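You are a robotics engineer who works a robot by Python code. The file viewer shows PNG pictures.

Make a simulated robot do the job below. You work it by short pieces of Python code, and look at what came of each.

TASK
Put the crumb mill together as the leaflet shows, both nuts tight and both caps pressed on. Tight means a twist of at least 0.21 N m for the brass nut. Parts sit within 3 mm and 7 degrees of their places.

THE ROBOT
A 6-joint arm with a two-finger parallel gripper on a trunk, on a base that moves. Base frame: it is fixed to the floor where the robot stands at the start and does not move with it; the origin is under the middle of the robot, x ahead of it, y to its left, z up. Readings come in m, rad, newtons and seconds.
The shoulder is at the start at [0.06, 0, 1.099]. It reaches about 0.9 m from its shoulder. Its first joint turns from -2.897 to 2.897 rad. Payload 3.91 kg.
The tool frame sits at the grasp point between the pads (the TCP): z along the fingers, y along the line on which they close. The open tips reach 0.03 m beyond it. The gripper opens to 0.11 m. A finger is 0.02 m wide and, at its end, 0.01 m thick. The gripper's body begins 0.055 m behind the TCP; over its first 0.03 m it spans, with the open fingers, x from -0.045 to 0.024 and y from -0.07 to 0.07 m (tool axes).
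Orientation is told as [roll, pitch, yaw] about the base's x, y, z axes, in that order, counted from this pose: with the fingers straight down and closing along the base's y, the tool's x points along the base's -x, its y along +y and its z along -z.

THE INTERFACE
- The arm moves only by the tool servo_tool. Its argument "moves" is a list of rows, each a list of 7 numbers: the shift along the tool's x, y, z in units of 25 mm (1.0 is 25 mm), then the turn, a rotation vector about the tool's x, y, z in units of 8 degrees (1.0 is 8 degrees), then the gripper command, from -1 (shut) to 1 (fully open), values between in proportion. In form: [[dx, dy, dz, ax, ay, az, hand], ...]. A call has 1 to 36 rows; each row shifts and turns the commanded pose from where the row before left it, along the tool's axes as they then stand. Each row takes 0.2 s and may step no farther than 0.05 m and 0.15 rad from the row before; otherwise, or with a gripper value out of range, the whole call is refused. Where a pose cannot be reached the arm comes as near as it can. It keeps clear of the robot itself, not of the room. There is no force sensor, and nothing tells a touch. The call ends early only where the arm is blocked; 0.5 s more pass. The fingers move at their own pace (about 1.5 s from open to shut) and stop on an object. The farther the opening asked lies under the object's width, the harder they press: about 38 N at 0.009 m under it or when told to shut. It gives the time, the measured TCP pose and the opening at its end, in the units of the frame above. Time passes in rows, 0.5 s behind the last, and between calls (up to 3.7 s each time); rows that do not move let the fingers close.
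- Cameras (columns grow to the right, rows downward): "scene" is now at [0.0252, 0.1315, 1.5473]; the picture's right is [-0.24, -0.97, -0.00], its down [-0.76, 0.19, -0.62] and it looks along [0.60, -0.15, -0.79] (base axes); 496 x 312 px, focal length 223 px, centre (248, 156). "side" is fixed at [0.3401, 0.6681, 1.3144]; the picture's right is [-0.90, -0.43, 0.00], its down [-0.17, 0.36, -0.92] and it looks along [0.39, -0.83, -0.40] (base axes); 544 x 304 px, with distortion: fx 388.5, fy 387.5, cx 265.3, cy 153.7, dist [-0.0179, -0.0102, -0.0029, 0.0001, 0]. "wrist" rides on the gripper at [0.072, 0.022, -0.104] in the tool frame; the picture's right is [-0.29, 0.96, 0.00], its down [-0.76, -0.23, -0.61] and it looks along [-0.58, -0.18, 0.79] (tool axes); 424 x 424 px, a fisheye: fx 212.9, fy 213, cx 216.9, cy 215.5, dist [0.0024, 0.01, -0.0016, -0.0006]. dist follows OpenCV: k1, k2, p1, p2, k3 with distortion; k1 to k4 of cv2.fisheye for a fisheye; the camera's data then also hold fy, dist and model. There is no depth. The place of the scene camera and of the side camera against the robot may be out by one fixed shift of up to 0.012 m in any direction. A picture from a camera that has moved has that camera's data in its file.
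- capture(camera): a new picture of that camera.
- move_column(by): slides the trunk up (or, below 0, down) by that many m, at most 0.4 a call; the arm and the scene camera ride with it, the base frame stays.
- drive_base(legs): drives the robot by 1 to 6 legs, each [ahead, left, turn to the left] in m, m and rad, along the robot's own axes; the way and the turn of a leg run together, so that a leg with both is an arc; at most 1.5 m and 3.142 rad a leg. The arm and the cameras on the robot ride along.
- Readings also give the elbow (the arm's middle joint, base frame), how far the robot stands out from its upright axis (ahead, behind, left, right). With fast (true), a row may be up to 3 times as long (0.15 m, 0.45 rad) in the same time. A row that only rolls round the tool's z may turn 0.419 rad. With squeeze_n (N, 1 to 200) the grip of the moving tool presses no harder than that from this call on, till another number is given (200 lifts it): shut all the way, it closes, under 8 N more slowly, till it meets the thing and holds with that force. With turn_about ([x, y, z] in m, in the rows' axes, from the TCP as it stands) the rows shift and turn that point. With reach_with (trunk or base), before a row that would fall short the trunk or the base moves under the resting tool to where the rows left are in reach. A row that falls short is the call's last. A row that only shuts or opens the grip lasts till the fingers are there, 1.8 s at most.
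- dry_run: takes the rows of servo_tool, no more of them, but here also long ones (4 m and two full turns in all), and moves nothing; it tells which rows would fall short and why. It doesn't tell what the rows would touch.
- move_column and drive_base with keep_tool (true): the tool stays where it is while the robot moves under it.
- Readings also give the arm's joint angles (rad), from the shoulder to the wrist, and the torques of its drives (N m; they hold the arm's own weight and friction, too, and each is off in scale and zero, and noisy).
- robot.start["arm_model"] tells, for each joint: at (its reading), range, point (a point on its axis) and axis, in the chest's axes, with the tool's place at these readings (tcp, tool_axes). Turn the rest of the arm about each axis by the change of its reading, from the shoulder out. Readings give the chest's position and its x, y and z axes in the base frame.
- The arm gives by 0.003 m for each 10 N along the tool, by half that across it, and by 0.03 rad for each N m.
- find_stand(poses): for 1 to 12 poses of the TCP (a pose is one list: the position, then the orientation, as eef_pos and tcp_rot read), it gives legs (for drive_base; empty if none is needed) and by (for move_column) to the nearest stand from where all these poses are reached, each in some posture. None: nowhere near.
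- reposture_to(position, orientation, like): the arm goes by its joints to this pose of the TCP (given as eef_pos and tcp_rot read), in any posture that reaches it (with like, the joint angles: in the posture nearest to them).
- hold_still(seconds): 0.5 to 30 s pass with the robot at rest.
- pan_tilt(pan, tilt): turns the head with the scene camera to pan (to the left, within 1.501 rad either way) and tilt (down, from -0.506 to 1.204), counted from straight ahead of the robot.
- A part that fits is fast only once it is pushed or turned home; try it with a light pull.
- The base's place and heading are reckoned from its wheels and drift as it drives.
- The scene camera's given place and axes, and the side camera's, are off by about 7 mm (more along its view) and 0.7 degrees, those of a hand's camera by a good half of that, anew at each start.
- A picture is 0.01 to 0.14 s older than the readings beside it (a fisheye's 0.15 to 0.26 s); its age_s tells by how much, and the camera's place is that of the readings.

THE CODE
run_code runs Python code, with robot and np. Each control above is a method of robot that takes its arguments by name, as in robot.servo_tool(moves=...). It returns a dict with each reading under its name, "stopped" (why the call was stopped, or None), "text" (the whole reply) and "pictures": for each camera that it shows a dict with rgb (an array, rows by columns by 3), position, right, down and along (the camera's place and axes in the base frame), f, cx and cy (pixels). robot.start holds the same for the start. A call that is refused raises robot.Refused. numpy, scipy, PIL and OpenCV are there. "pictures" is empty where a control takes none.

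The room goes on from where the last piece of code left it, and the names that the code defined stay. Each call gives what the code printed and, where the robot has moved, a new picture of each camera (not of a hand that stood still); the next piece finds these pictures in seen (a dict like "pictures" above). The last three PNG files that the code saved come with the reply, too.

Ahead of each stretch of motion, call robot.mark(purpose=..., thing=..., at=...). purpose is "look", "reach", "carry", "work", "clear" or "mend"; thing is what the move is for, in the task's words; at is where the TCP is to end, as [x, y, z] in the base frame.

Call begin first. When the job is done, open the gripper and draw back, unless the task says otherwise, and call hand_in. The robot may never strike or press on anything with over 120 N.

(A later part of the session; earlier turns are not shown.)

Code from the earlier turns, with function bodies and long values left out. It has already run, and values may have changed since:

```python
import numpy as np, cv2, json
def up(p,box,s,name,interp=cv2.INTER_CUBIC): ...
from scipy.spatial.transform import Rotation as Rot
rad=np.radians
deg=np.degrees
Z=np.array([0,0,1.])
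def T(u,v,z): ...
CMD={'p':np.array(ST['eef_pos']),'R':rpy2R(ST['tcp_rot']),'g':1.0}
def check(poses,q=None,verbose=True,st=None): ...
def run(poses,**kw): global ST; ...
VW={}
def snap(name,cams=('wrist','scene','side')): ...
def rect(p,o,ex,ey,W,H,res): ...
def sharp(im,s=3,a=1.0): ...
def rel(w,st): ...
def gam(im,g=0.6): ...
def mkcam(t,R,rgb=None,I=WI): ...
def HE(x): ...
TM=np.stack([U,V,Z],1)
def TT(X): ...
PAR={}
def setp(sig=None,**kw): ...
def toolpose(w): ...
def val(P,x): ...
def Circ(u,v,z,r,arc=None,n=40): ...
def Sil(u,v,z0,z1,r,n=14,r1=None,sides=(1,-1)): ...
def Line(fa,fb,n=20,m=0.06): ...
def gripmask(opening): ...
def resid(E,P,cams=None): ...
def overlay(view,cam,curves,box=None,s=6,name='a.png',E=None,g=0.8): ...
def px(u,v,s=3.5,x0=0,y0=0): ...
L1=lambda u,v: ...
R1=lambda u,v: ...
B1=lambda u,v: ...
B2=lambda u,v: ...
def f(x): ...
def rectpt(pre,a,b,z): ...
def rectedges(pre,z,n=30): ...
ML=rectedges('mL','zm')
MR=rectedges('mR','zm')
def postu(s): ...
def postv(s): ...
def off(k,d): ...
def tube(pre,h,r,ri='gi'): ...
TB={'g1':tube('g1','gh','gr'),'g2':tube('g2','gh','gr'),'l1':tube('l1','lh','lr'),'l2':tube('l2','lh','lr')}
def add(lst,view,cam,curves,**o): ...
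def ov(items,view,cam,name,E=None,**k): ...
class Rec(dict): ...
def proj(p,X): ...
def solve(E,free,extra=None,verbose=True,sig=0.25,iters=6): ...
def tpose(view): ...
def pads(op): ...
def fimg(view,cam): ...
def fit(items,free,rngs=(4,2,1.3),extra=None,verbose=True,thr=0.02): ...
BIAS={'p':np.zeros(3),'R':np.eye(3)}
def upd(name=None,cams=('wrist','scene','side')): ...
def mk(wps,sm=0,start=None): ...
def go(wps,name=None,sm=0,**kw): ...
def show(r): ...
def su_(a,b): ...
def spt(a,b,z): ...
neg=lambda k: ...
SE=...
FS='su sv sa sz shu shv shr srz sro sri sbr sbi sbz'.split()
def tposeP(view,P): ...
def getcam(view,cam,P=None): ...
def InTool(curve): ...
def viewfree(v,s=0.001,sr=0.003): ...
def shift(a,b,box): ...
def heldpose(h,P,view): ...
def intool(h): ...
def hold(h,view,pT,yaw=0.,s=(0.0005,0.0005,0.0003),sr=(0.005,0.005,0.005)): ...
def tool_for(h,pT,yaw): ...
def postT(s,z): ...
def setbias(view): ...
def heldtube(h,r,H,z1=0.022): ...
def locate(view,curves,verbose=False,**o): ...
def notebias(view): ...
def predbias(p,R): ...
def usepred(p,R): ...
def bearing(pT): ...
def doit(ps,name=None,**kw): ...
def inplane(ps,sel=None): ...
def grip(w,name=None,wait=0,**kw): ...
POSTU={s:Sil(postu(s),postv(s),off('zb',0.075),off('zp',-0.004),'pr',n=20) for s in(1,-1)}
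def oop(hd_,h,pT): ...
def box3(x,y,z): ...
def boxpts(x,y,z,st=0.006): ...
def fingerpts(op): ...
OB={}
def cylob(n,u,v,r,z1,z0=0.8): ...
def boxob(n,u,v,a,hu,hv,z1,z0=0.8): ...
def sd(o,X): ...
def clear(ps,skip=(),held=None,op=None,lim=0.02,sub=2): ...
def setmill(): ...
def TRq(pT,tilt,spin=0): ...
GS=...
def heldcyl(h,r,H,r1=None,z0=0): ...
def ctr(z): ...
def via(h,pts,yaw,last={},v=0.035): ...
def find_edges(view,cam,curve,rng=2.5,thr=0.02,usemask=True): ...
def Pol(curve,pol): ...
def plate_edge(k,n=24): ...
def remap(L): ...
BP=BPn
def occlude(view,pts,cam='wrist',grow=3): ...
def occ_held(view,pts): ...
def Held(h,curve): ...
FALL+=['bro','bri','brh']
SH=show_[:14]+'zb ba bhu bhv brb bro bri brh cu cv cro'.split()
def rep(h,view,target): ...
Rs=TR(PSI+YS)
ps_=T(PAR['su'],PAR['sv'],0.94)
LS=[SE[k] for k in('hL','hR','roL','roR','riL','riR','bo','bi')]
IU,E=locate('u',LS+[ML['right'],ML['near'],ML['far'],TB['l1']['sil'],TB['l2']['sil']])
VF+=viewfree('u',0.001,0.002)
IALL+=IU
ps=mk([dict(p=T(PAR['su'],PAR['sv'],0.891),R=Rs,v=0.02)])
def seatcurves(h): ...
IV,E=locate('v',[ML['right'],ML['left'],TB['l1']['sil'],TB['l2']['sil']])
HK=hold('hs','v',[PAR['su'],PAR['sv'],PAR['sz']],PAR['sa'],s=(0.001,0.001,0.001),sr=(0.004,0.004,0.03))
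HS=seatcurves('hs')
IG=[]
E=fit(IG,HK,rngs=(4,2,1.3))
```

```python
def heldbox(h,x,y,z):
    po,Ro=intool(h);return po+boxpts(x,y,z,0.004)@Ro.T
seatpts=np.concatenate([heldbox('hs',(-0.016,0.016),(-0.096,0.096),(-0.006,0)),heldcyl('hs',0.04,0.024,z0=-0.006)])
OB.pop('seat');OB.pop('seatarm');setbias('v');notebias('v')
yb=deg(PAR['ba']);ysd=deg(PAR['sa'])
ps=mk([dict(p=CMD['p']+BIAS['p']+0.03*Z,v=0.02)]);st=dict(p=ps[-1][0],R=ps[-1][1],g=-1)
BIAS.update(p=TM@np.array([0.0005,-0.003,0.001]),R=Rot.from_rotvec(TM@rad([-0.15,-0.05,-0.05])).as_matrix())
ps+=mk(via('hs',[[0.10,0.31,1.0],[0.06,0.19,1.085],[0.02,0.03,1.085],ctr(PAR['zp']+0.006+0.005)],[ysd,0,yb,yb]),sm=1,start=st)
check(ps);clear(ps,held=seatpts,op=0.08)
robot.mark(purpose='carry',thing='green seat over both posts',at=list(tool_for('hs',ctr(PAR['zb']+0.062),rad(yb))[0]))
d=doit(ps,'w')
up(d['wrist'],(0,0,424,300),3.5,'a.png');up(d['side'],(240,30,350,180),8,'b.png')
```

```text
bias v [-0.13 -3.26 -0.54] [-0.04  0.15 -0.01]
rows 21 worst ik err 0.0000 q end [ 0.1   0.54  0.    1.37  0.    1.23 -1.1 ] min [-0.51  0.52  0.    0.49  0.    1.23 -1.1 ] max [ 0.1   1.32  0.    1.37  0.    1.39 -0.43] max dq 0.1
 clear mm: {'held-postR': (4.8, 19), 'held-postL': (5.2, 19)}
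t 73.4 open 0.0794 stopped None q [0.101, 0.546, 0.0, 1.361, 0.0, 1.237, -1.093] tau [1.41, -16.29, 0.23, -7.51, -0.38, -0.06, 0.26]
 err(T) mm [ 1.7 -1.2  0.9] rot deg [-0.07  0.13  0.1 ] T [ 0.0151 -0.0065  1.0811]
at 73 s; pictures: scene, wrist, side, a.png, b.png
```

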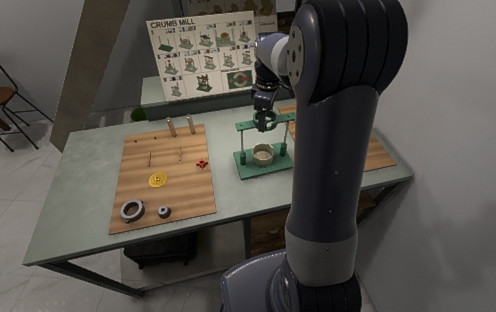

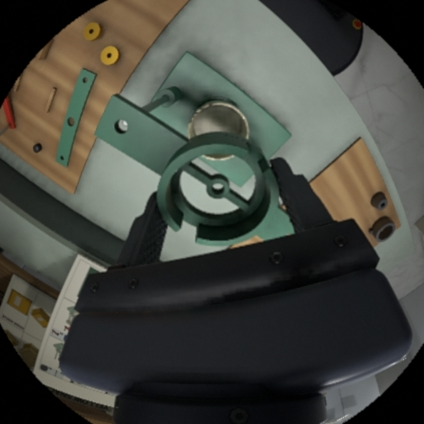

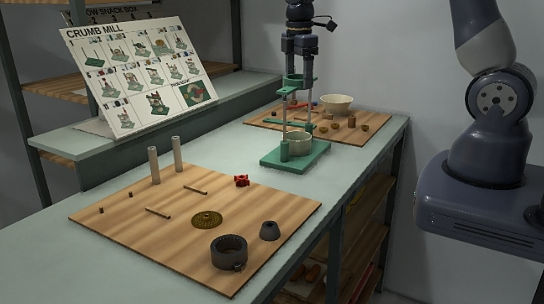

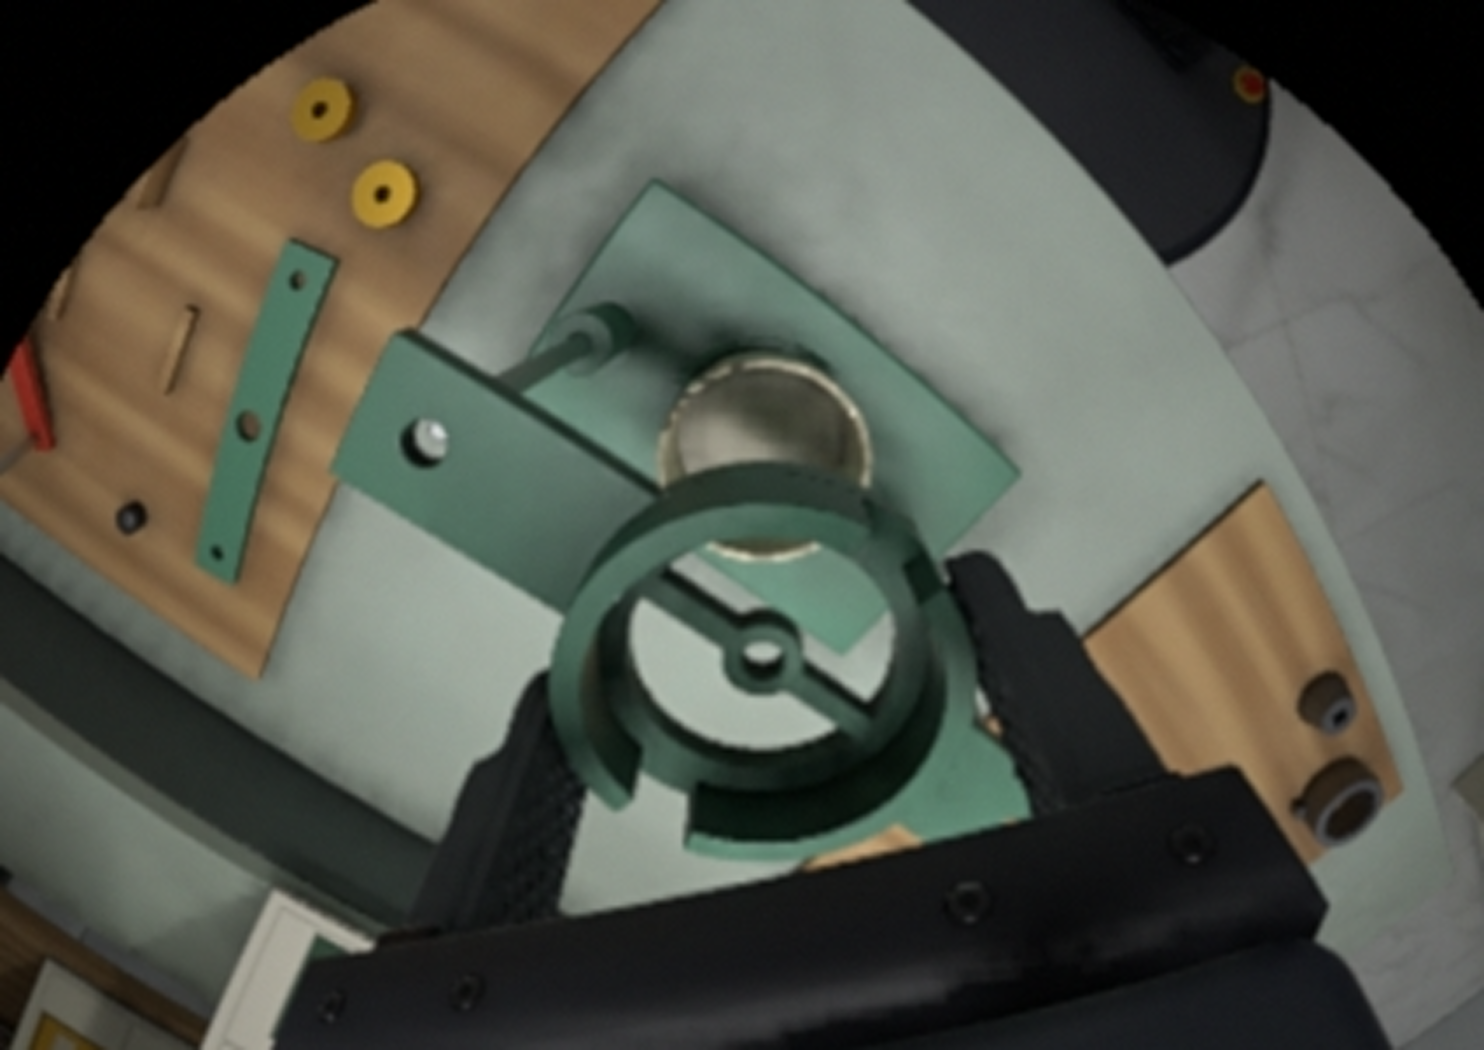

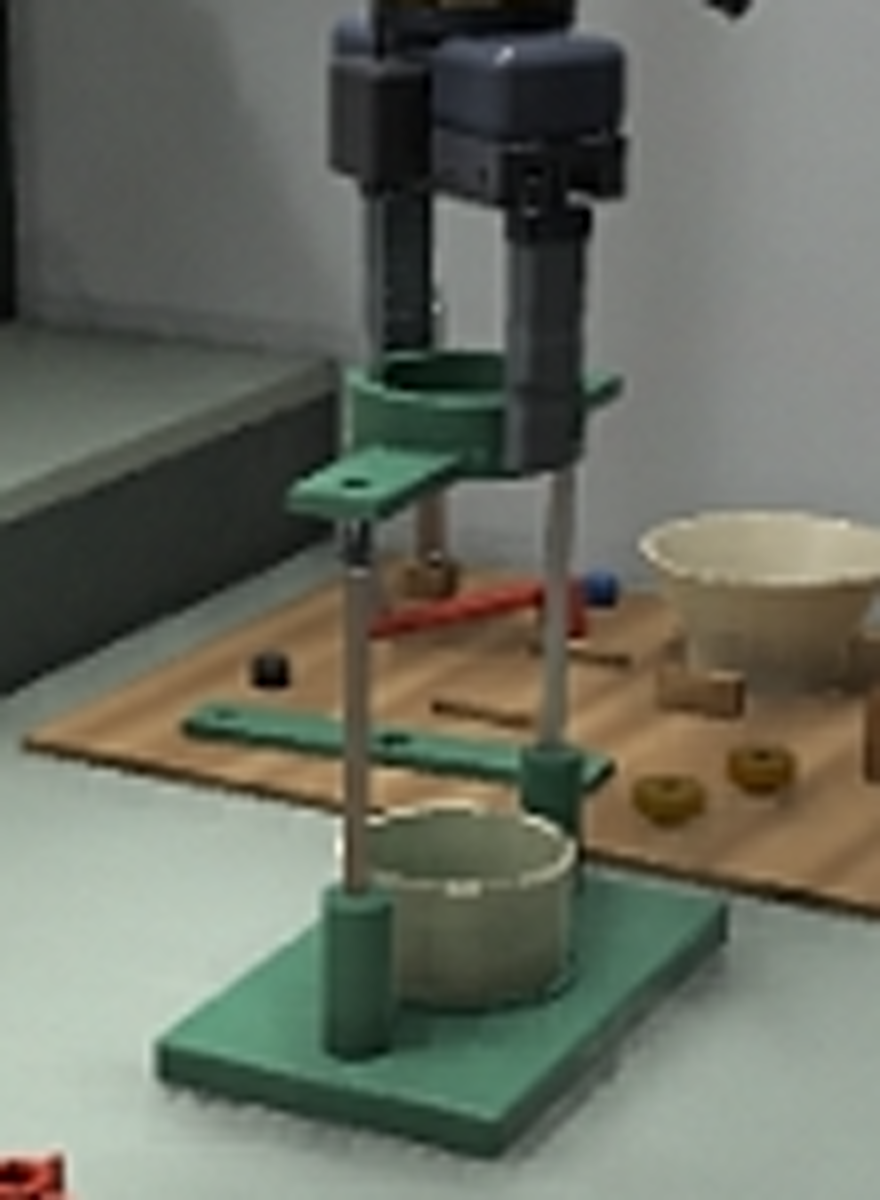

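```python
def occ_seat(v):
    occ_held(v,heldbox('hs',(-0.016,0.016),(-0.096,0.096),(-0.006,0)));occ_held(v,heldcyl('hs',0.04,0.024,z0=-0.006))
occ_seat('w')
LM4=list(BP.values())+[POSTU[-1],TB['nA']['hole'],TB['nB']['hole'],MR['far'],ML['near'],ML['left']]
IW,E=locate('w',LM4)
IG2=[];add(IG2,'w','wrist',[HS[k] for k in('hR','roL','roR','riR','bi','farR','endR')])
E2=fit(IG2,HK,rngs=(2,1.3))
VF+=viewfree('w',0.001,0.002);IALL+=IW
E=fit(IALL,FALL+VF,rngs=(1.3,),verbose=SH[:14]+viewfree('w',0.001,0.002));E2=fit(IG2+IG,HK,rngs=(2,1.3))
def rep2(h,v):
    p,R=heldpose(h,PAR,v);print('yaw err deg',(deg(np.arctan2(R[1,0],R[0,0])-PAR['ba'])).round(2),'axis',R[:,2].round(4))
    for s in(1,-1): print(' hole',s,((p+R@[0,s*PAR['ps'],0]-postT(s,PAR['zp']))*1000).round(2))
rep2('hs','w');setbias('w');notebias('w')
tops=[Circ(postu(s),postv(s),'zp','pr',n=16) for s in(1,-1)]
overlay('w','wrist',LM4+list(HS.values())+tops,box=(60,10,330,260),s=5,name='a.png',E=E+E2)
overlay('w','wrist',[HS['hR']]+tops,box=(105,108,140,143),s=28,name='b.png')
overlay('w','side',[HS['hL'],HS['endL'],HS['farL'],POSTU[1]],box=(268,75,308,115),s=24,name='c.png')
```

```text
w.du=1.67(0.26)  w.dv=-1.11(0.18)  w.dz=0.31(0.21)  w.ru=0.97(0.70)  w.rv=2.98(1.02)  w.rz=-3.65(0.49)
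 res px: {'w:wr': (163, 0.25)}
hs.x=1.11(0.10)  hs.y=-0.83(0.04)  hs.z=0.57(0.16)  hs.rx=0.53(1.89)  hs.ry=1.46(2.67)  hs.rz=-2.14(1.53)
 res px: {'w:wr': (111, 0.24)}
he0=1.58(0.49)  he1=-0.03(0.16)  he2=-1.46(0.65)  he3=-9.76(0.78)  he4=-1.44(0.93)  he5=6.52(0.61)  zm=848.39(0.76)  bu=14.58(0.51)  bv=-7.08(0.34)  pr=3.97(0.03)  ps=80.05(0.10)  g1u=241.92(0.67)  g1v=482.91(0.46)  g2u=239.87(0.64)  w.du=1.25(0.48)  w.dv=-0.91(0.48)  w.dz=0.13(0.43)  w.ru=0.86(1.02)  w.rv=2.03(1.28)  w.rz=-2.76(0.91)
 res px: {'d:wr': (603, 0.19), 'a:wr': (362, 0.14), 's1:wr': (163, 0.16), 's1:sc': (441, 0.22), 's0:si': (659, 0.21), 'b:wr': (52, 0.17), 'c:wr': (52, 0.16), 'e2:wr': (380, 0.17), 'f:wr': (152, 0.24), 'h:wr': (364, 0.13), 'i:wr': (370, 0.13), 'k:wr': (237, 0.19), 'l:wr': (115, 0.17), 'n:wr': (197, 0.12), 'q:wr': (255, 0.2), 's:wr': (115, 0.3), 'p:wr': (115, 0.11), 'u:wr': (279, 0.16), 'w:wr': (163, 0.18)}
hs.x=0.89(0.06)  hs.y=-1.01(0.03)  hs.z=0.78(0.09)  hs.rx=2.25(1.38)  hs.ry=1.17(2.11)  hs.rz=-0.73(1.09)
 res px: {'w:wr': (112, 0.28), 'v:wr': (168, 0.23)}
yaw err deg -0.16 axis [0.0066 0.0009 1.    ]
 hole 1 [ 2.14  0.27 11.31]
 hole -1 [ 1.7   0.26 11.43]
 bias w [ 2.4  -2.57  1.06] [-0.1   0.26 -0.12]
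at 73 s; pictures: a.png, b.png, c.png
```

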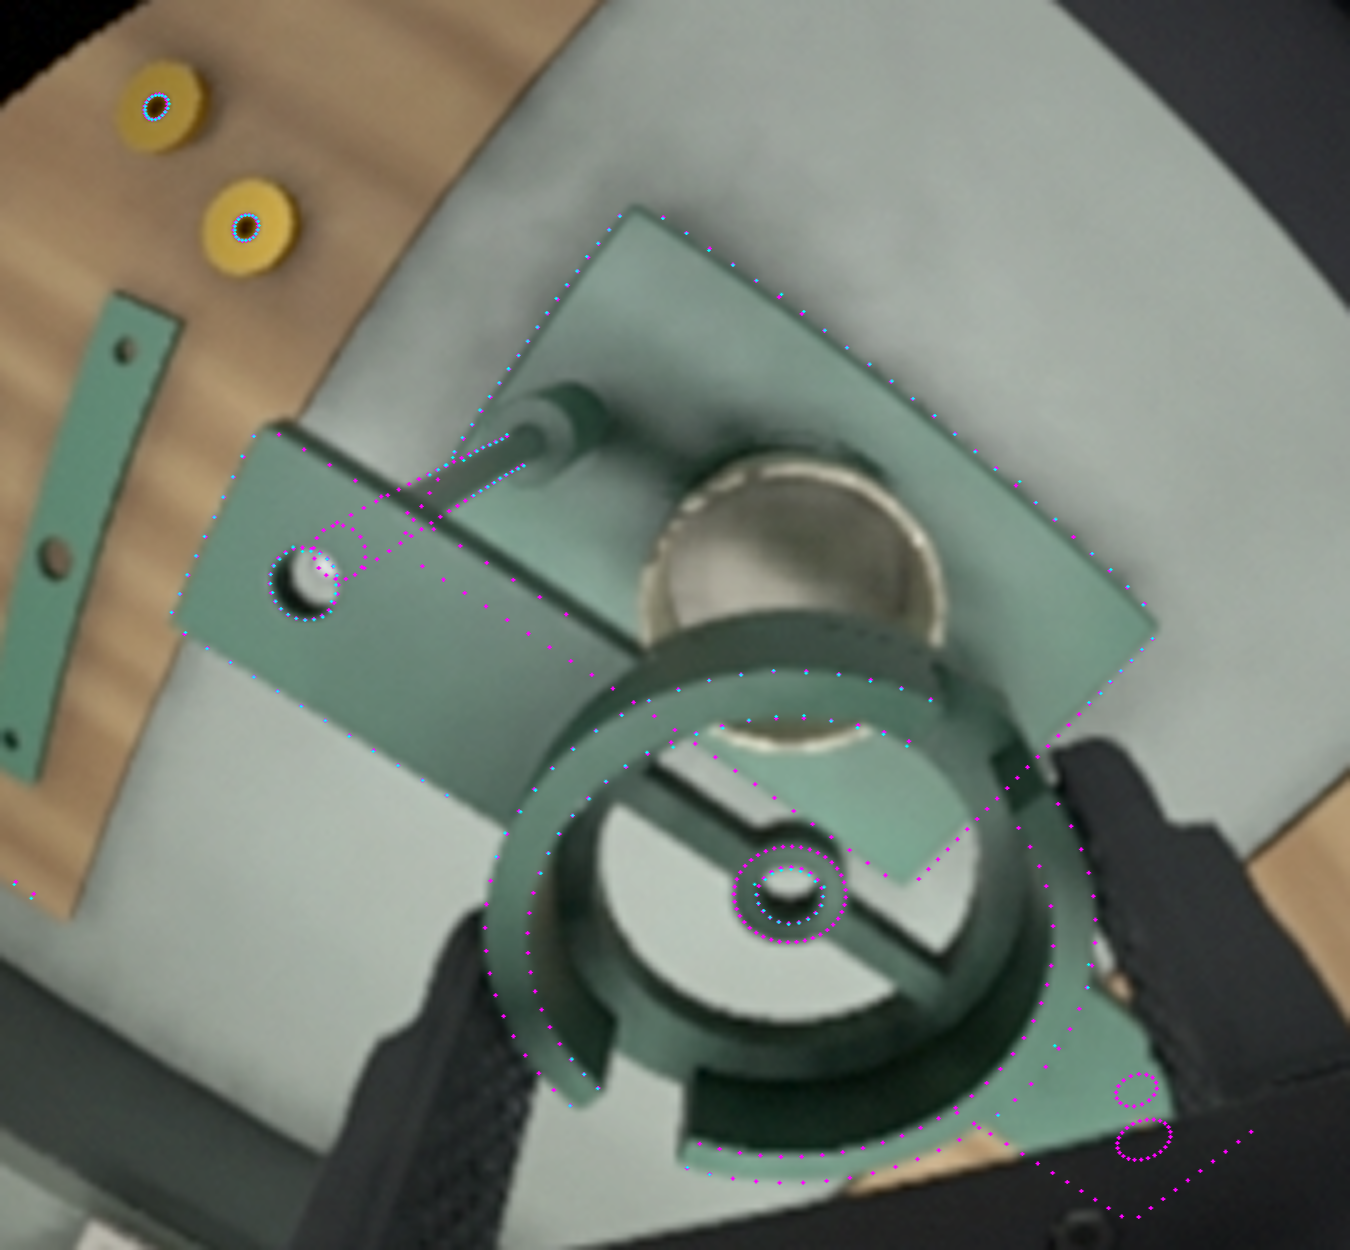

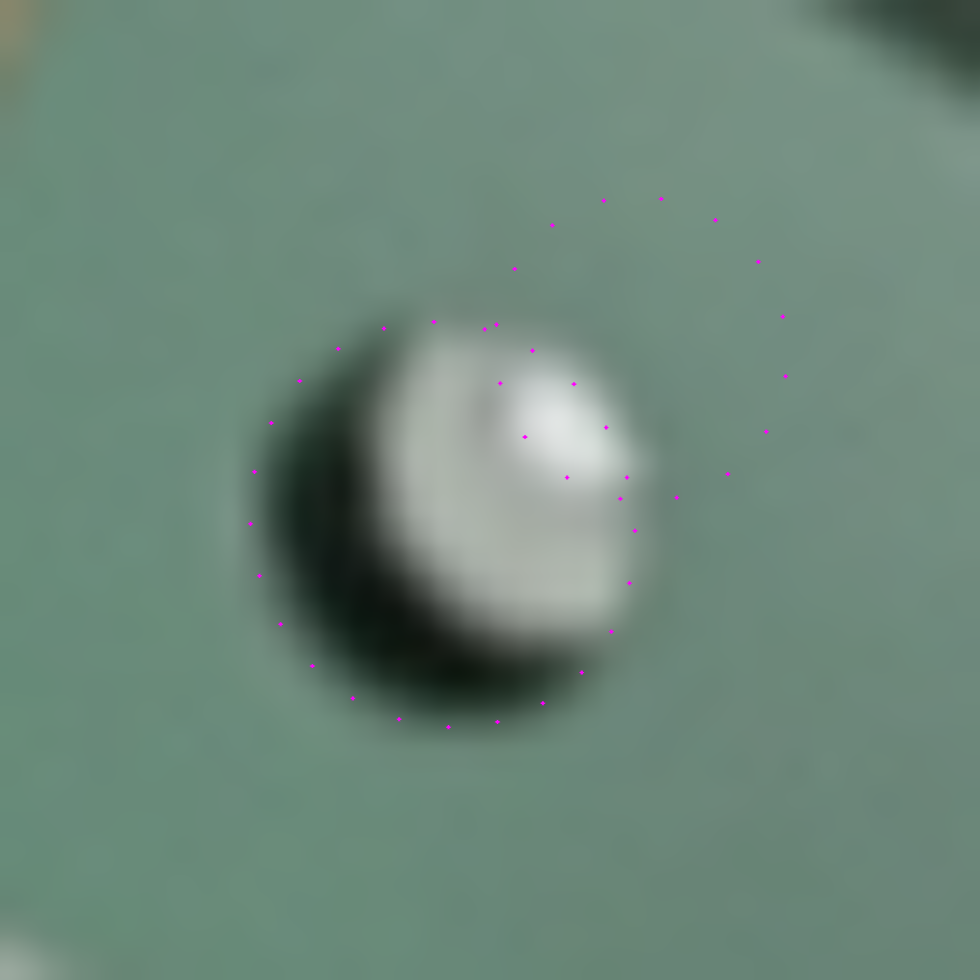

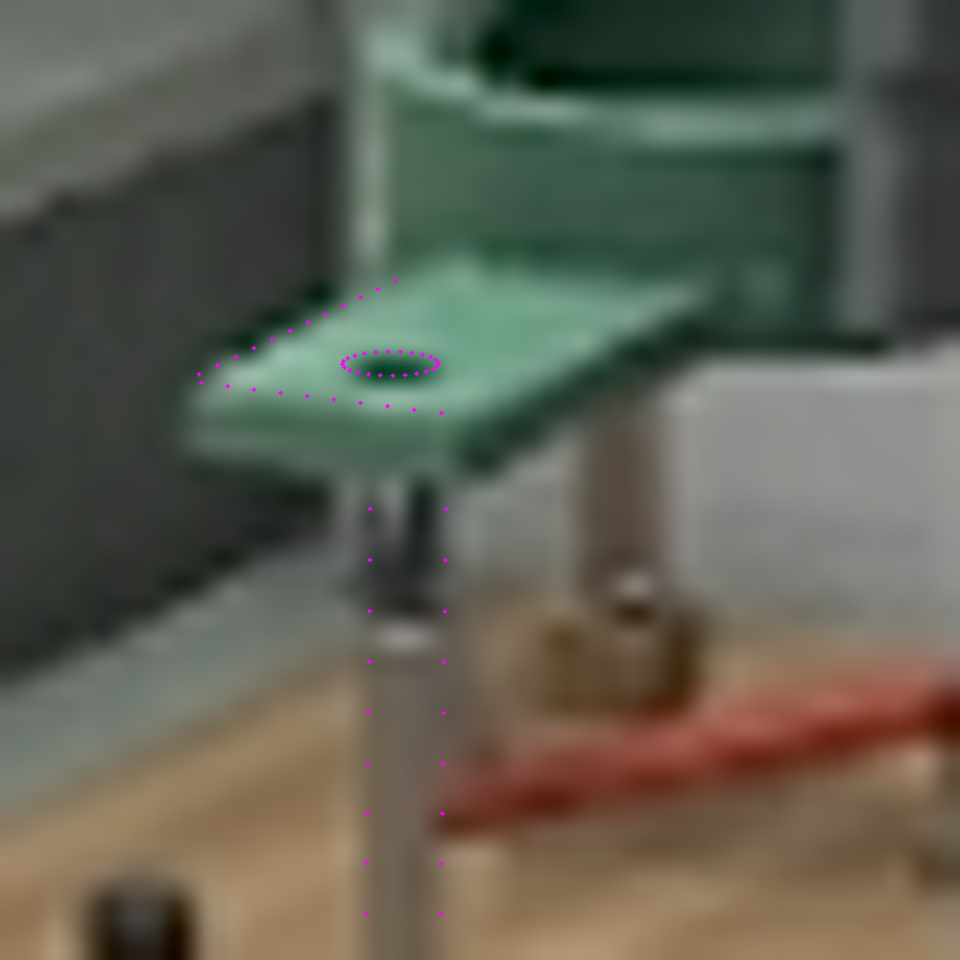

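```python
PAR['zp']=PAR['zb']+0.186;setmill()
pA,RA=tool_for('hs',ctr(PAR['zp']+0.008),PAR['ba']);pB,RB=tool_for('hs',ctr(PAR['zp']+0.0005),PAR['ba'])
d=doit(mk([dict(p=pA,R=RA,n=2),dict(p=pB,R=RB,n=3,wait=2)]),'x')
occ_seat('x');IX,E=locate('x',LM4);rep2('hs','x');setbias('x')
print('in-hand shift',shift(VW['w']['wrist']['rgb'],d['wrist']['rgb'],(160,150,200,200)))
overlay('x','wrist',[HS['hR']]+tops,box=(105,108,140,143),s=28,name='b.png')
overlay('x','side',[HS['hL'],HS['endL'],HS['farL'],POSTU[1]],box=(268,75,308,115),s=24,name='c.png')
```

```text
t 74.8 open 0.0794 stopped None q [0.103, 0.545, 0.0, 1.395, 0.0, 1.192, -1.091] tau [2.19, -14.89, 0.18, -5.86, -0.39, 0.41, 0.1]
 err(T) mm [0.7 0.3 0.2] rot deg [-0.42 -0.18 -0.18] T [ 0.0121 -0.0053  1.0714]
x.du=1.61(0.23)  x.dv=-0.05(0.17)  x.dz=1.14(0.22)  x.ru=0.26(0.70)  x.rv=1.62(0.96)  x.rz=-2.92(0.50)
 res px: {'x:wr': (159, 0.19)}
yaw err deg -0.29 axis [-0.0062  0.004   1.    ]
 hole 1 [0.06 1.05 0.54]
 hole -1 [-0.76  1.03  1.2 ]
 bias x [ 1.88 -1.42  1.42] [-0.33 -0.1  -0.42]
in-hand shift [-0.0921  0.0125]
at 75 s; pictures: scene, wrist, side, b.png, c.png
```

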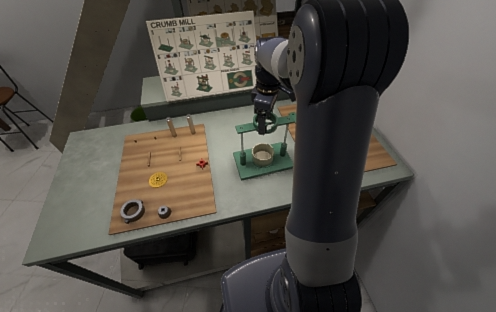

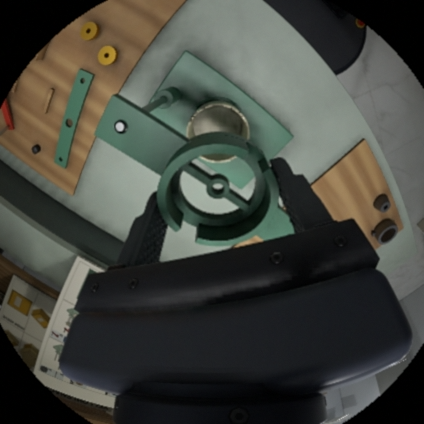

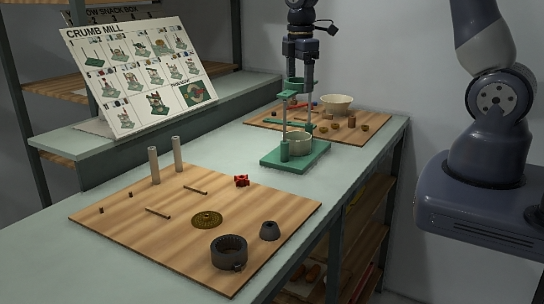

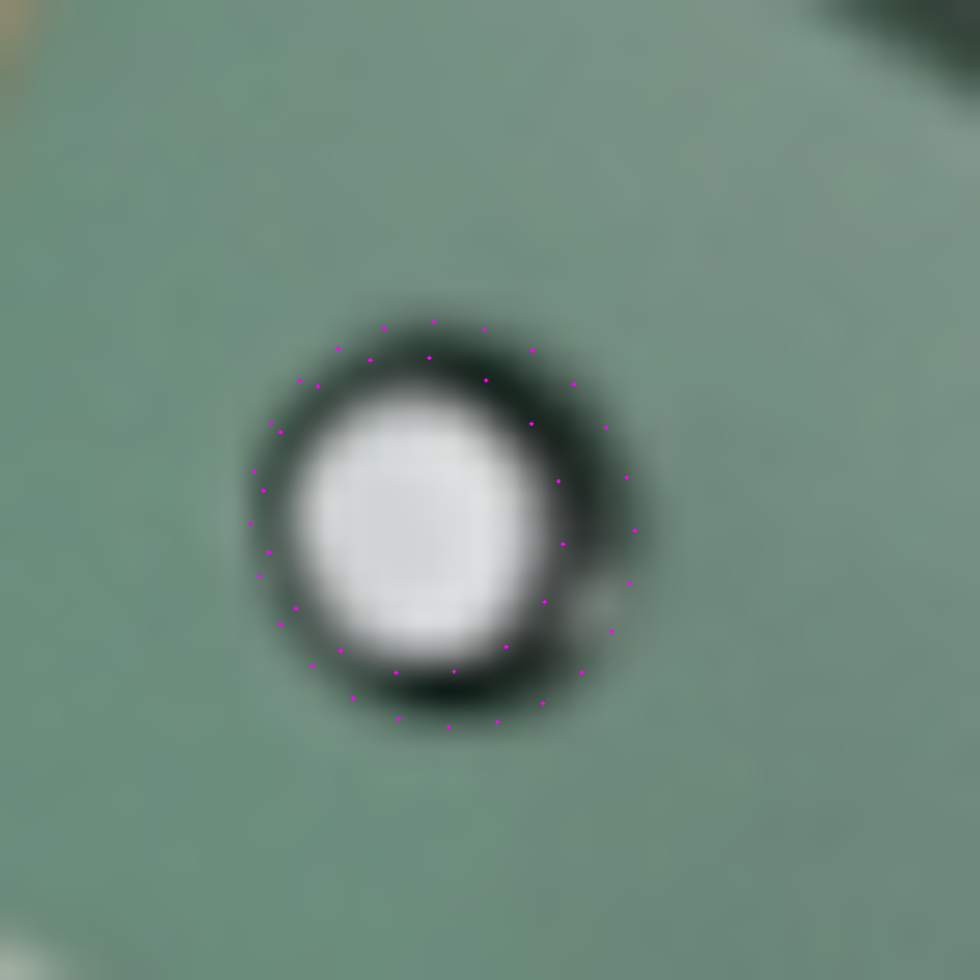

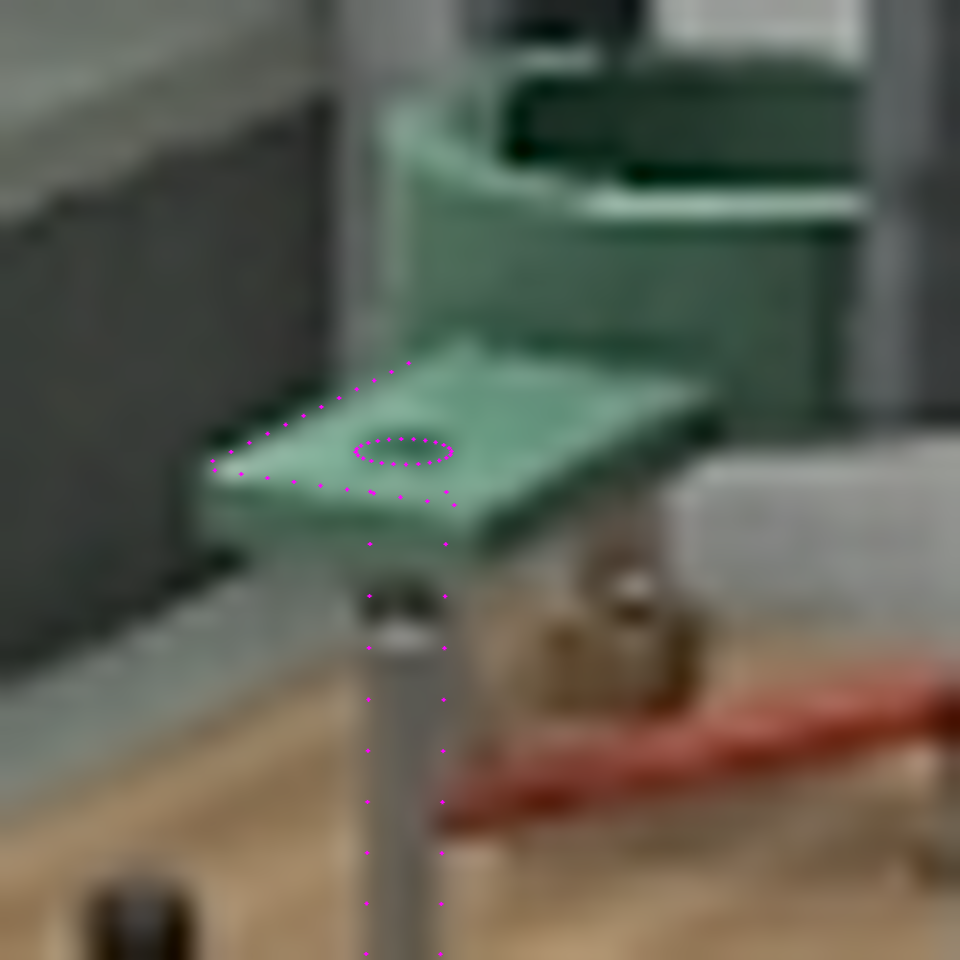

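```python
notebias('x')
BIAS.update(p=TM@np.array([0.0016,-0.0017,0.0012]),R=Rot.from_rotvec(TM@rad([-0.2,0.03,-0.3])).as_matrix())
pA,RA=tool_for('hs',ctr(PAR['zp']-0.012),PAR['ba']);ps=mk([dict(p=pA,R=RA,n=2,ease=False)])
BIAS.update(p=TM@np.array([0.0005,-0.0025,0.0008]),R=Rot.from_rotvec(TM@rad([-0.15,-0.05,-0.2])).as_matrix())
zs=PAR['zb']+0.056+0.006
pB,RB=tool_for('hs',ctr(zs),PAR['ba']);ps+=mk([dict(p=pB,R=RB,v=0.016,wait=2)],start=dict(p=ps[-1][0],R=ps[-1][1],g=-1))
clear(ps,op=0.08)
d=doit(ps,'y');occ_seat('y')
IY,E=locate('y',list(BP.values())+[POSTU[-1],TB['nA']['hole'],ML['near']]);setbias('y');rep('hs','y',ctr(zs));rep2('hs','y')
print('in-hand shift',shift(VW['w']['wrist']['rgb'],d['wrist']['rgb'],(160,150,200,200)))
overlay('y','wrist',LM4+list(HS.values()),box=(0,0,424,300),s=3.5,name='a.png',E=E);up(d['side'],(240,60,350,180),9,'b.png')
```

```text
clear mm: {'fing-cup': (9.6, 13)}
t 77.7 open 0.0794 stopped None q [0.098, 0.744, 0.0, 1.497, -0.01, 0.899, -1.087] tau [1.88, -14.53, 0.18, -4.56, -0.12, -0.05, 0.14]
 err(T) mm [ 1.2 -1.2  2. ] rot deg [-0.76  0.1   0.09] T [ 0.0145 -0.0069  0.9489]
y.du=-0.64(0.17)  y.dv=0.24(0.09)  y.dz=-0.54(0.18)  y.ru=-0.55(0.63)  y.rv=0.15(1.18)  y.rz=0.31(0.68)
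 res px: {'y:wr': (98, 0.19)}
 bias y [ 0.37 -1.74  3.  ] [-0.86  0.01  0.04]
hs - place mm [-0.16  0.45  2.19] axis [0.0011 0.0125 0.9999] yaw 1.69
yaw err deg 0.23 axis [0.0011 0.0125 0.9999]
 hole 1 [  -0.49    0.43 -122.81]
 hole -1 [   0.17    0.46 -120.82]
in-hand shift [ 18.0444 -16.1558]
at 78 s; pictures: scene, wrist, side, a.png, b.png
```

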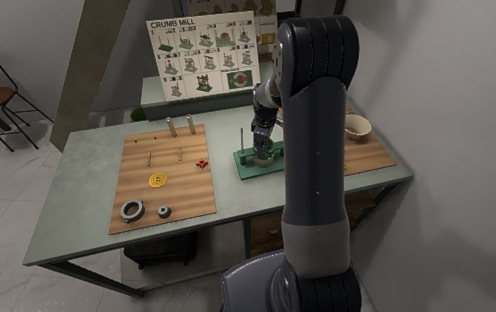

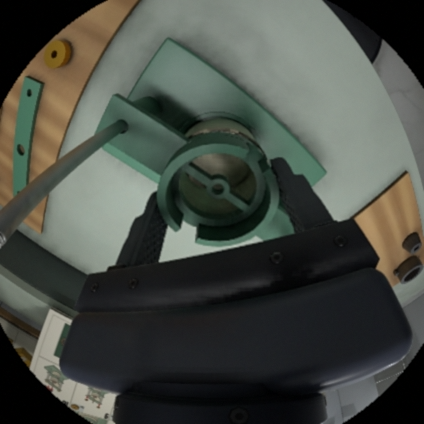

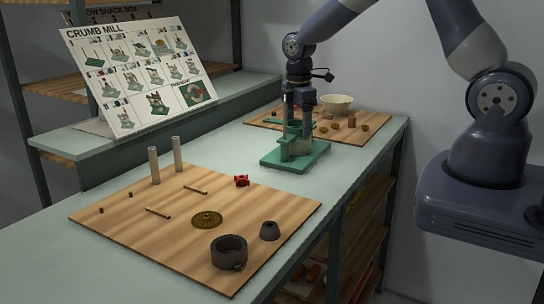

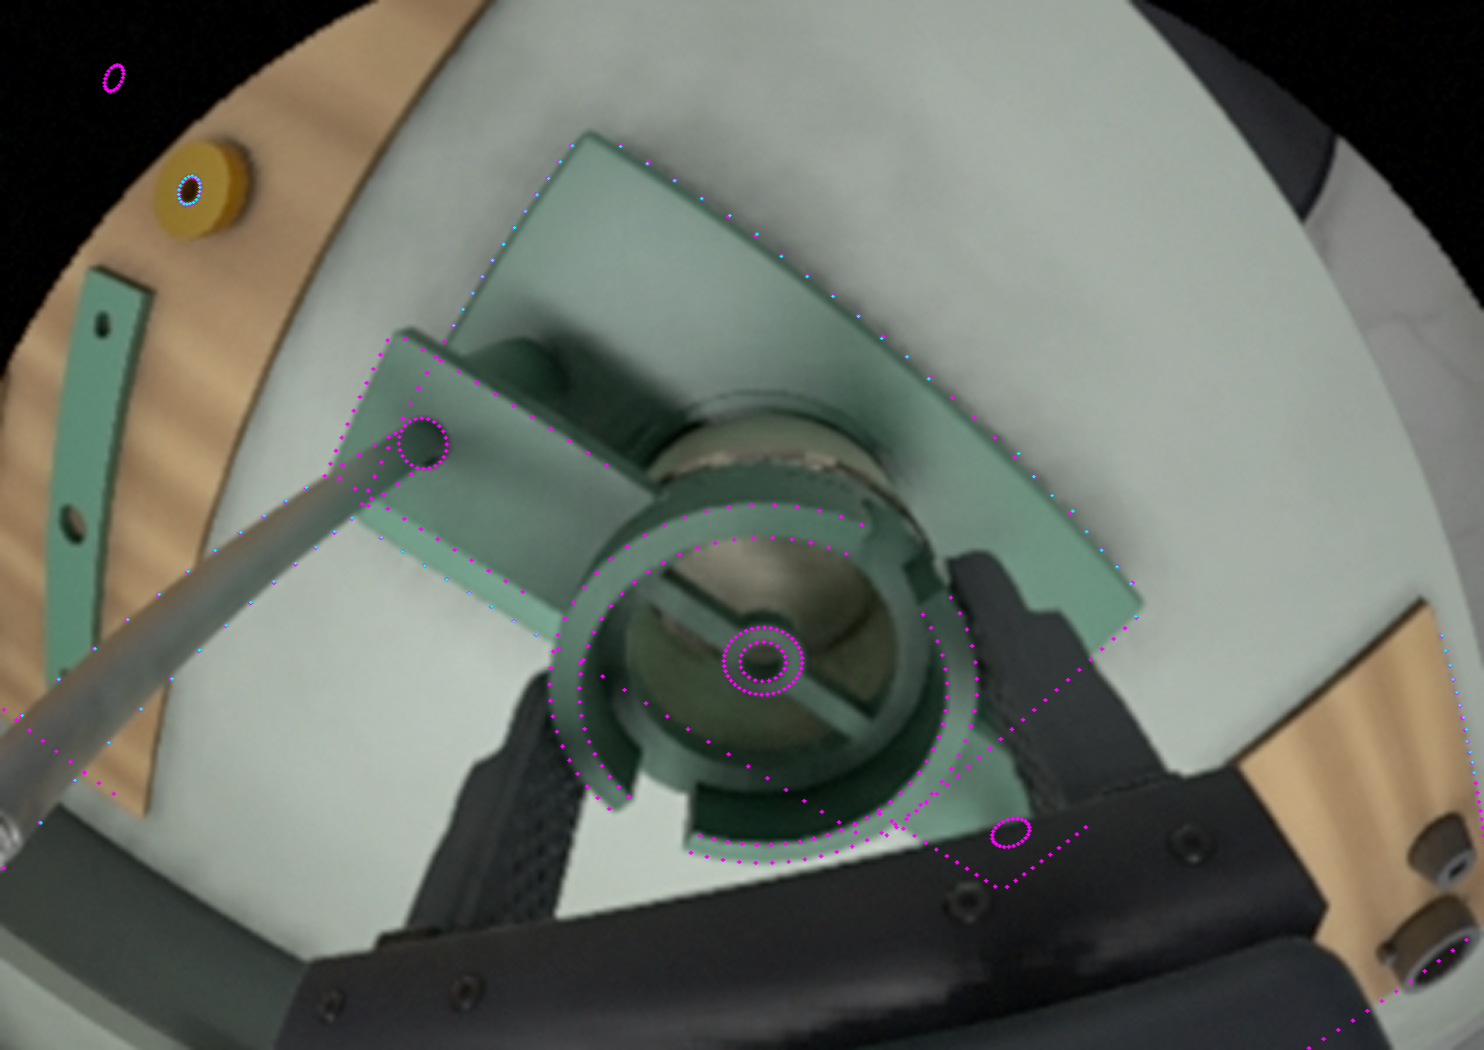

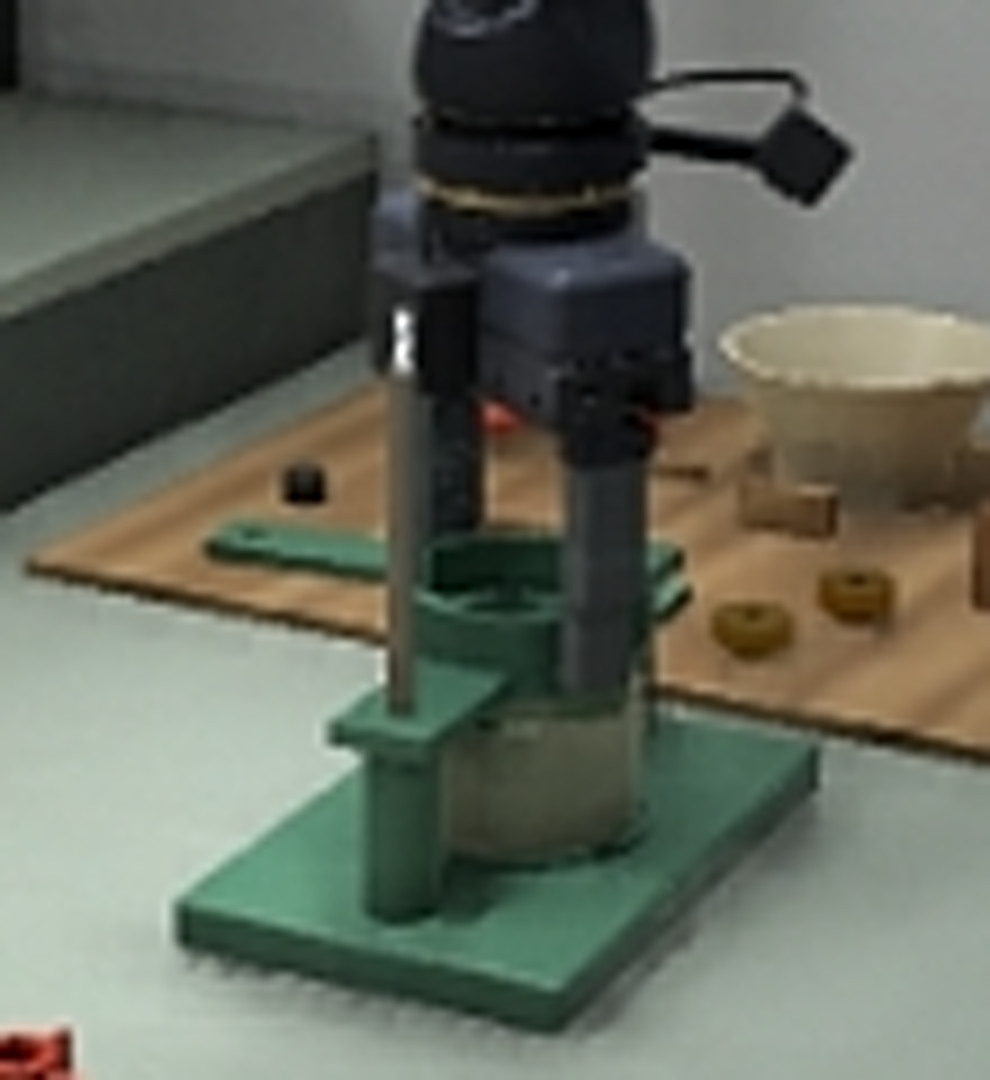

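```python
c=[Held('hs',Line(lambda P,z=z:(-P['shu'],-0.045,z),lambda P,z=z:(-P['shu'],-P['shv'],z),12)) for z in(0,-0.006,-0.008)]+[Held('hs',Circ(0,neg('ps'),z,'shr','far',24)) for z in(-0.006,-0.008)]
overlay('w','wrist',c,box=(90,85,200,150),s=12,name='a.png')
overlay('t','wrist',[GS[-1]['sil'],GS[-1]['bot'],Circ(postu(-1),postv(-1),lambda P:P['zb']+P['gh'],'gr')],box=(60,90,160,175),s=12,name='b.png')
overlay('y','side',[GS[1]['sil'],Circ(postu(1),postv(1),lambda P:P['zb']+P['gh'],'gr'),HS['endL'],HS['farL'],HS['nearR']],box=(270,115,325,170),s=20,name='c.png',g=0.6)
```

```text
at 78 s; pictures: a.png, b.png, c.png
```

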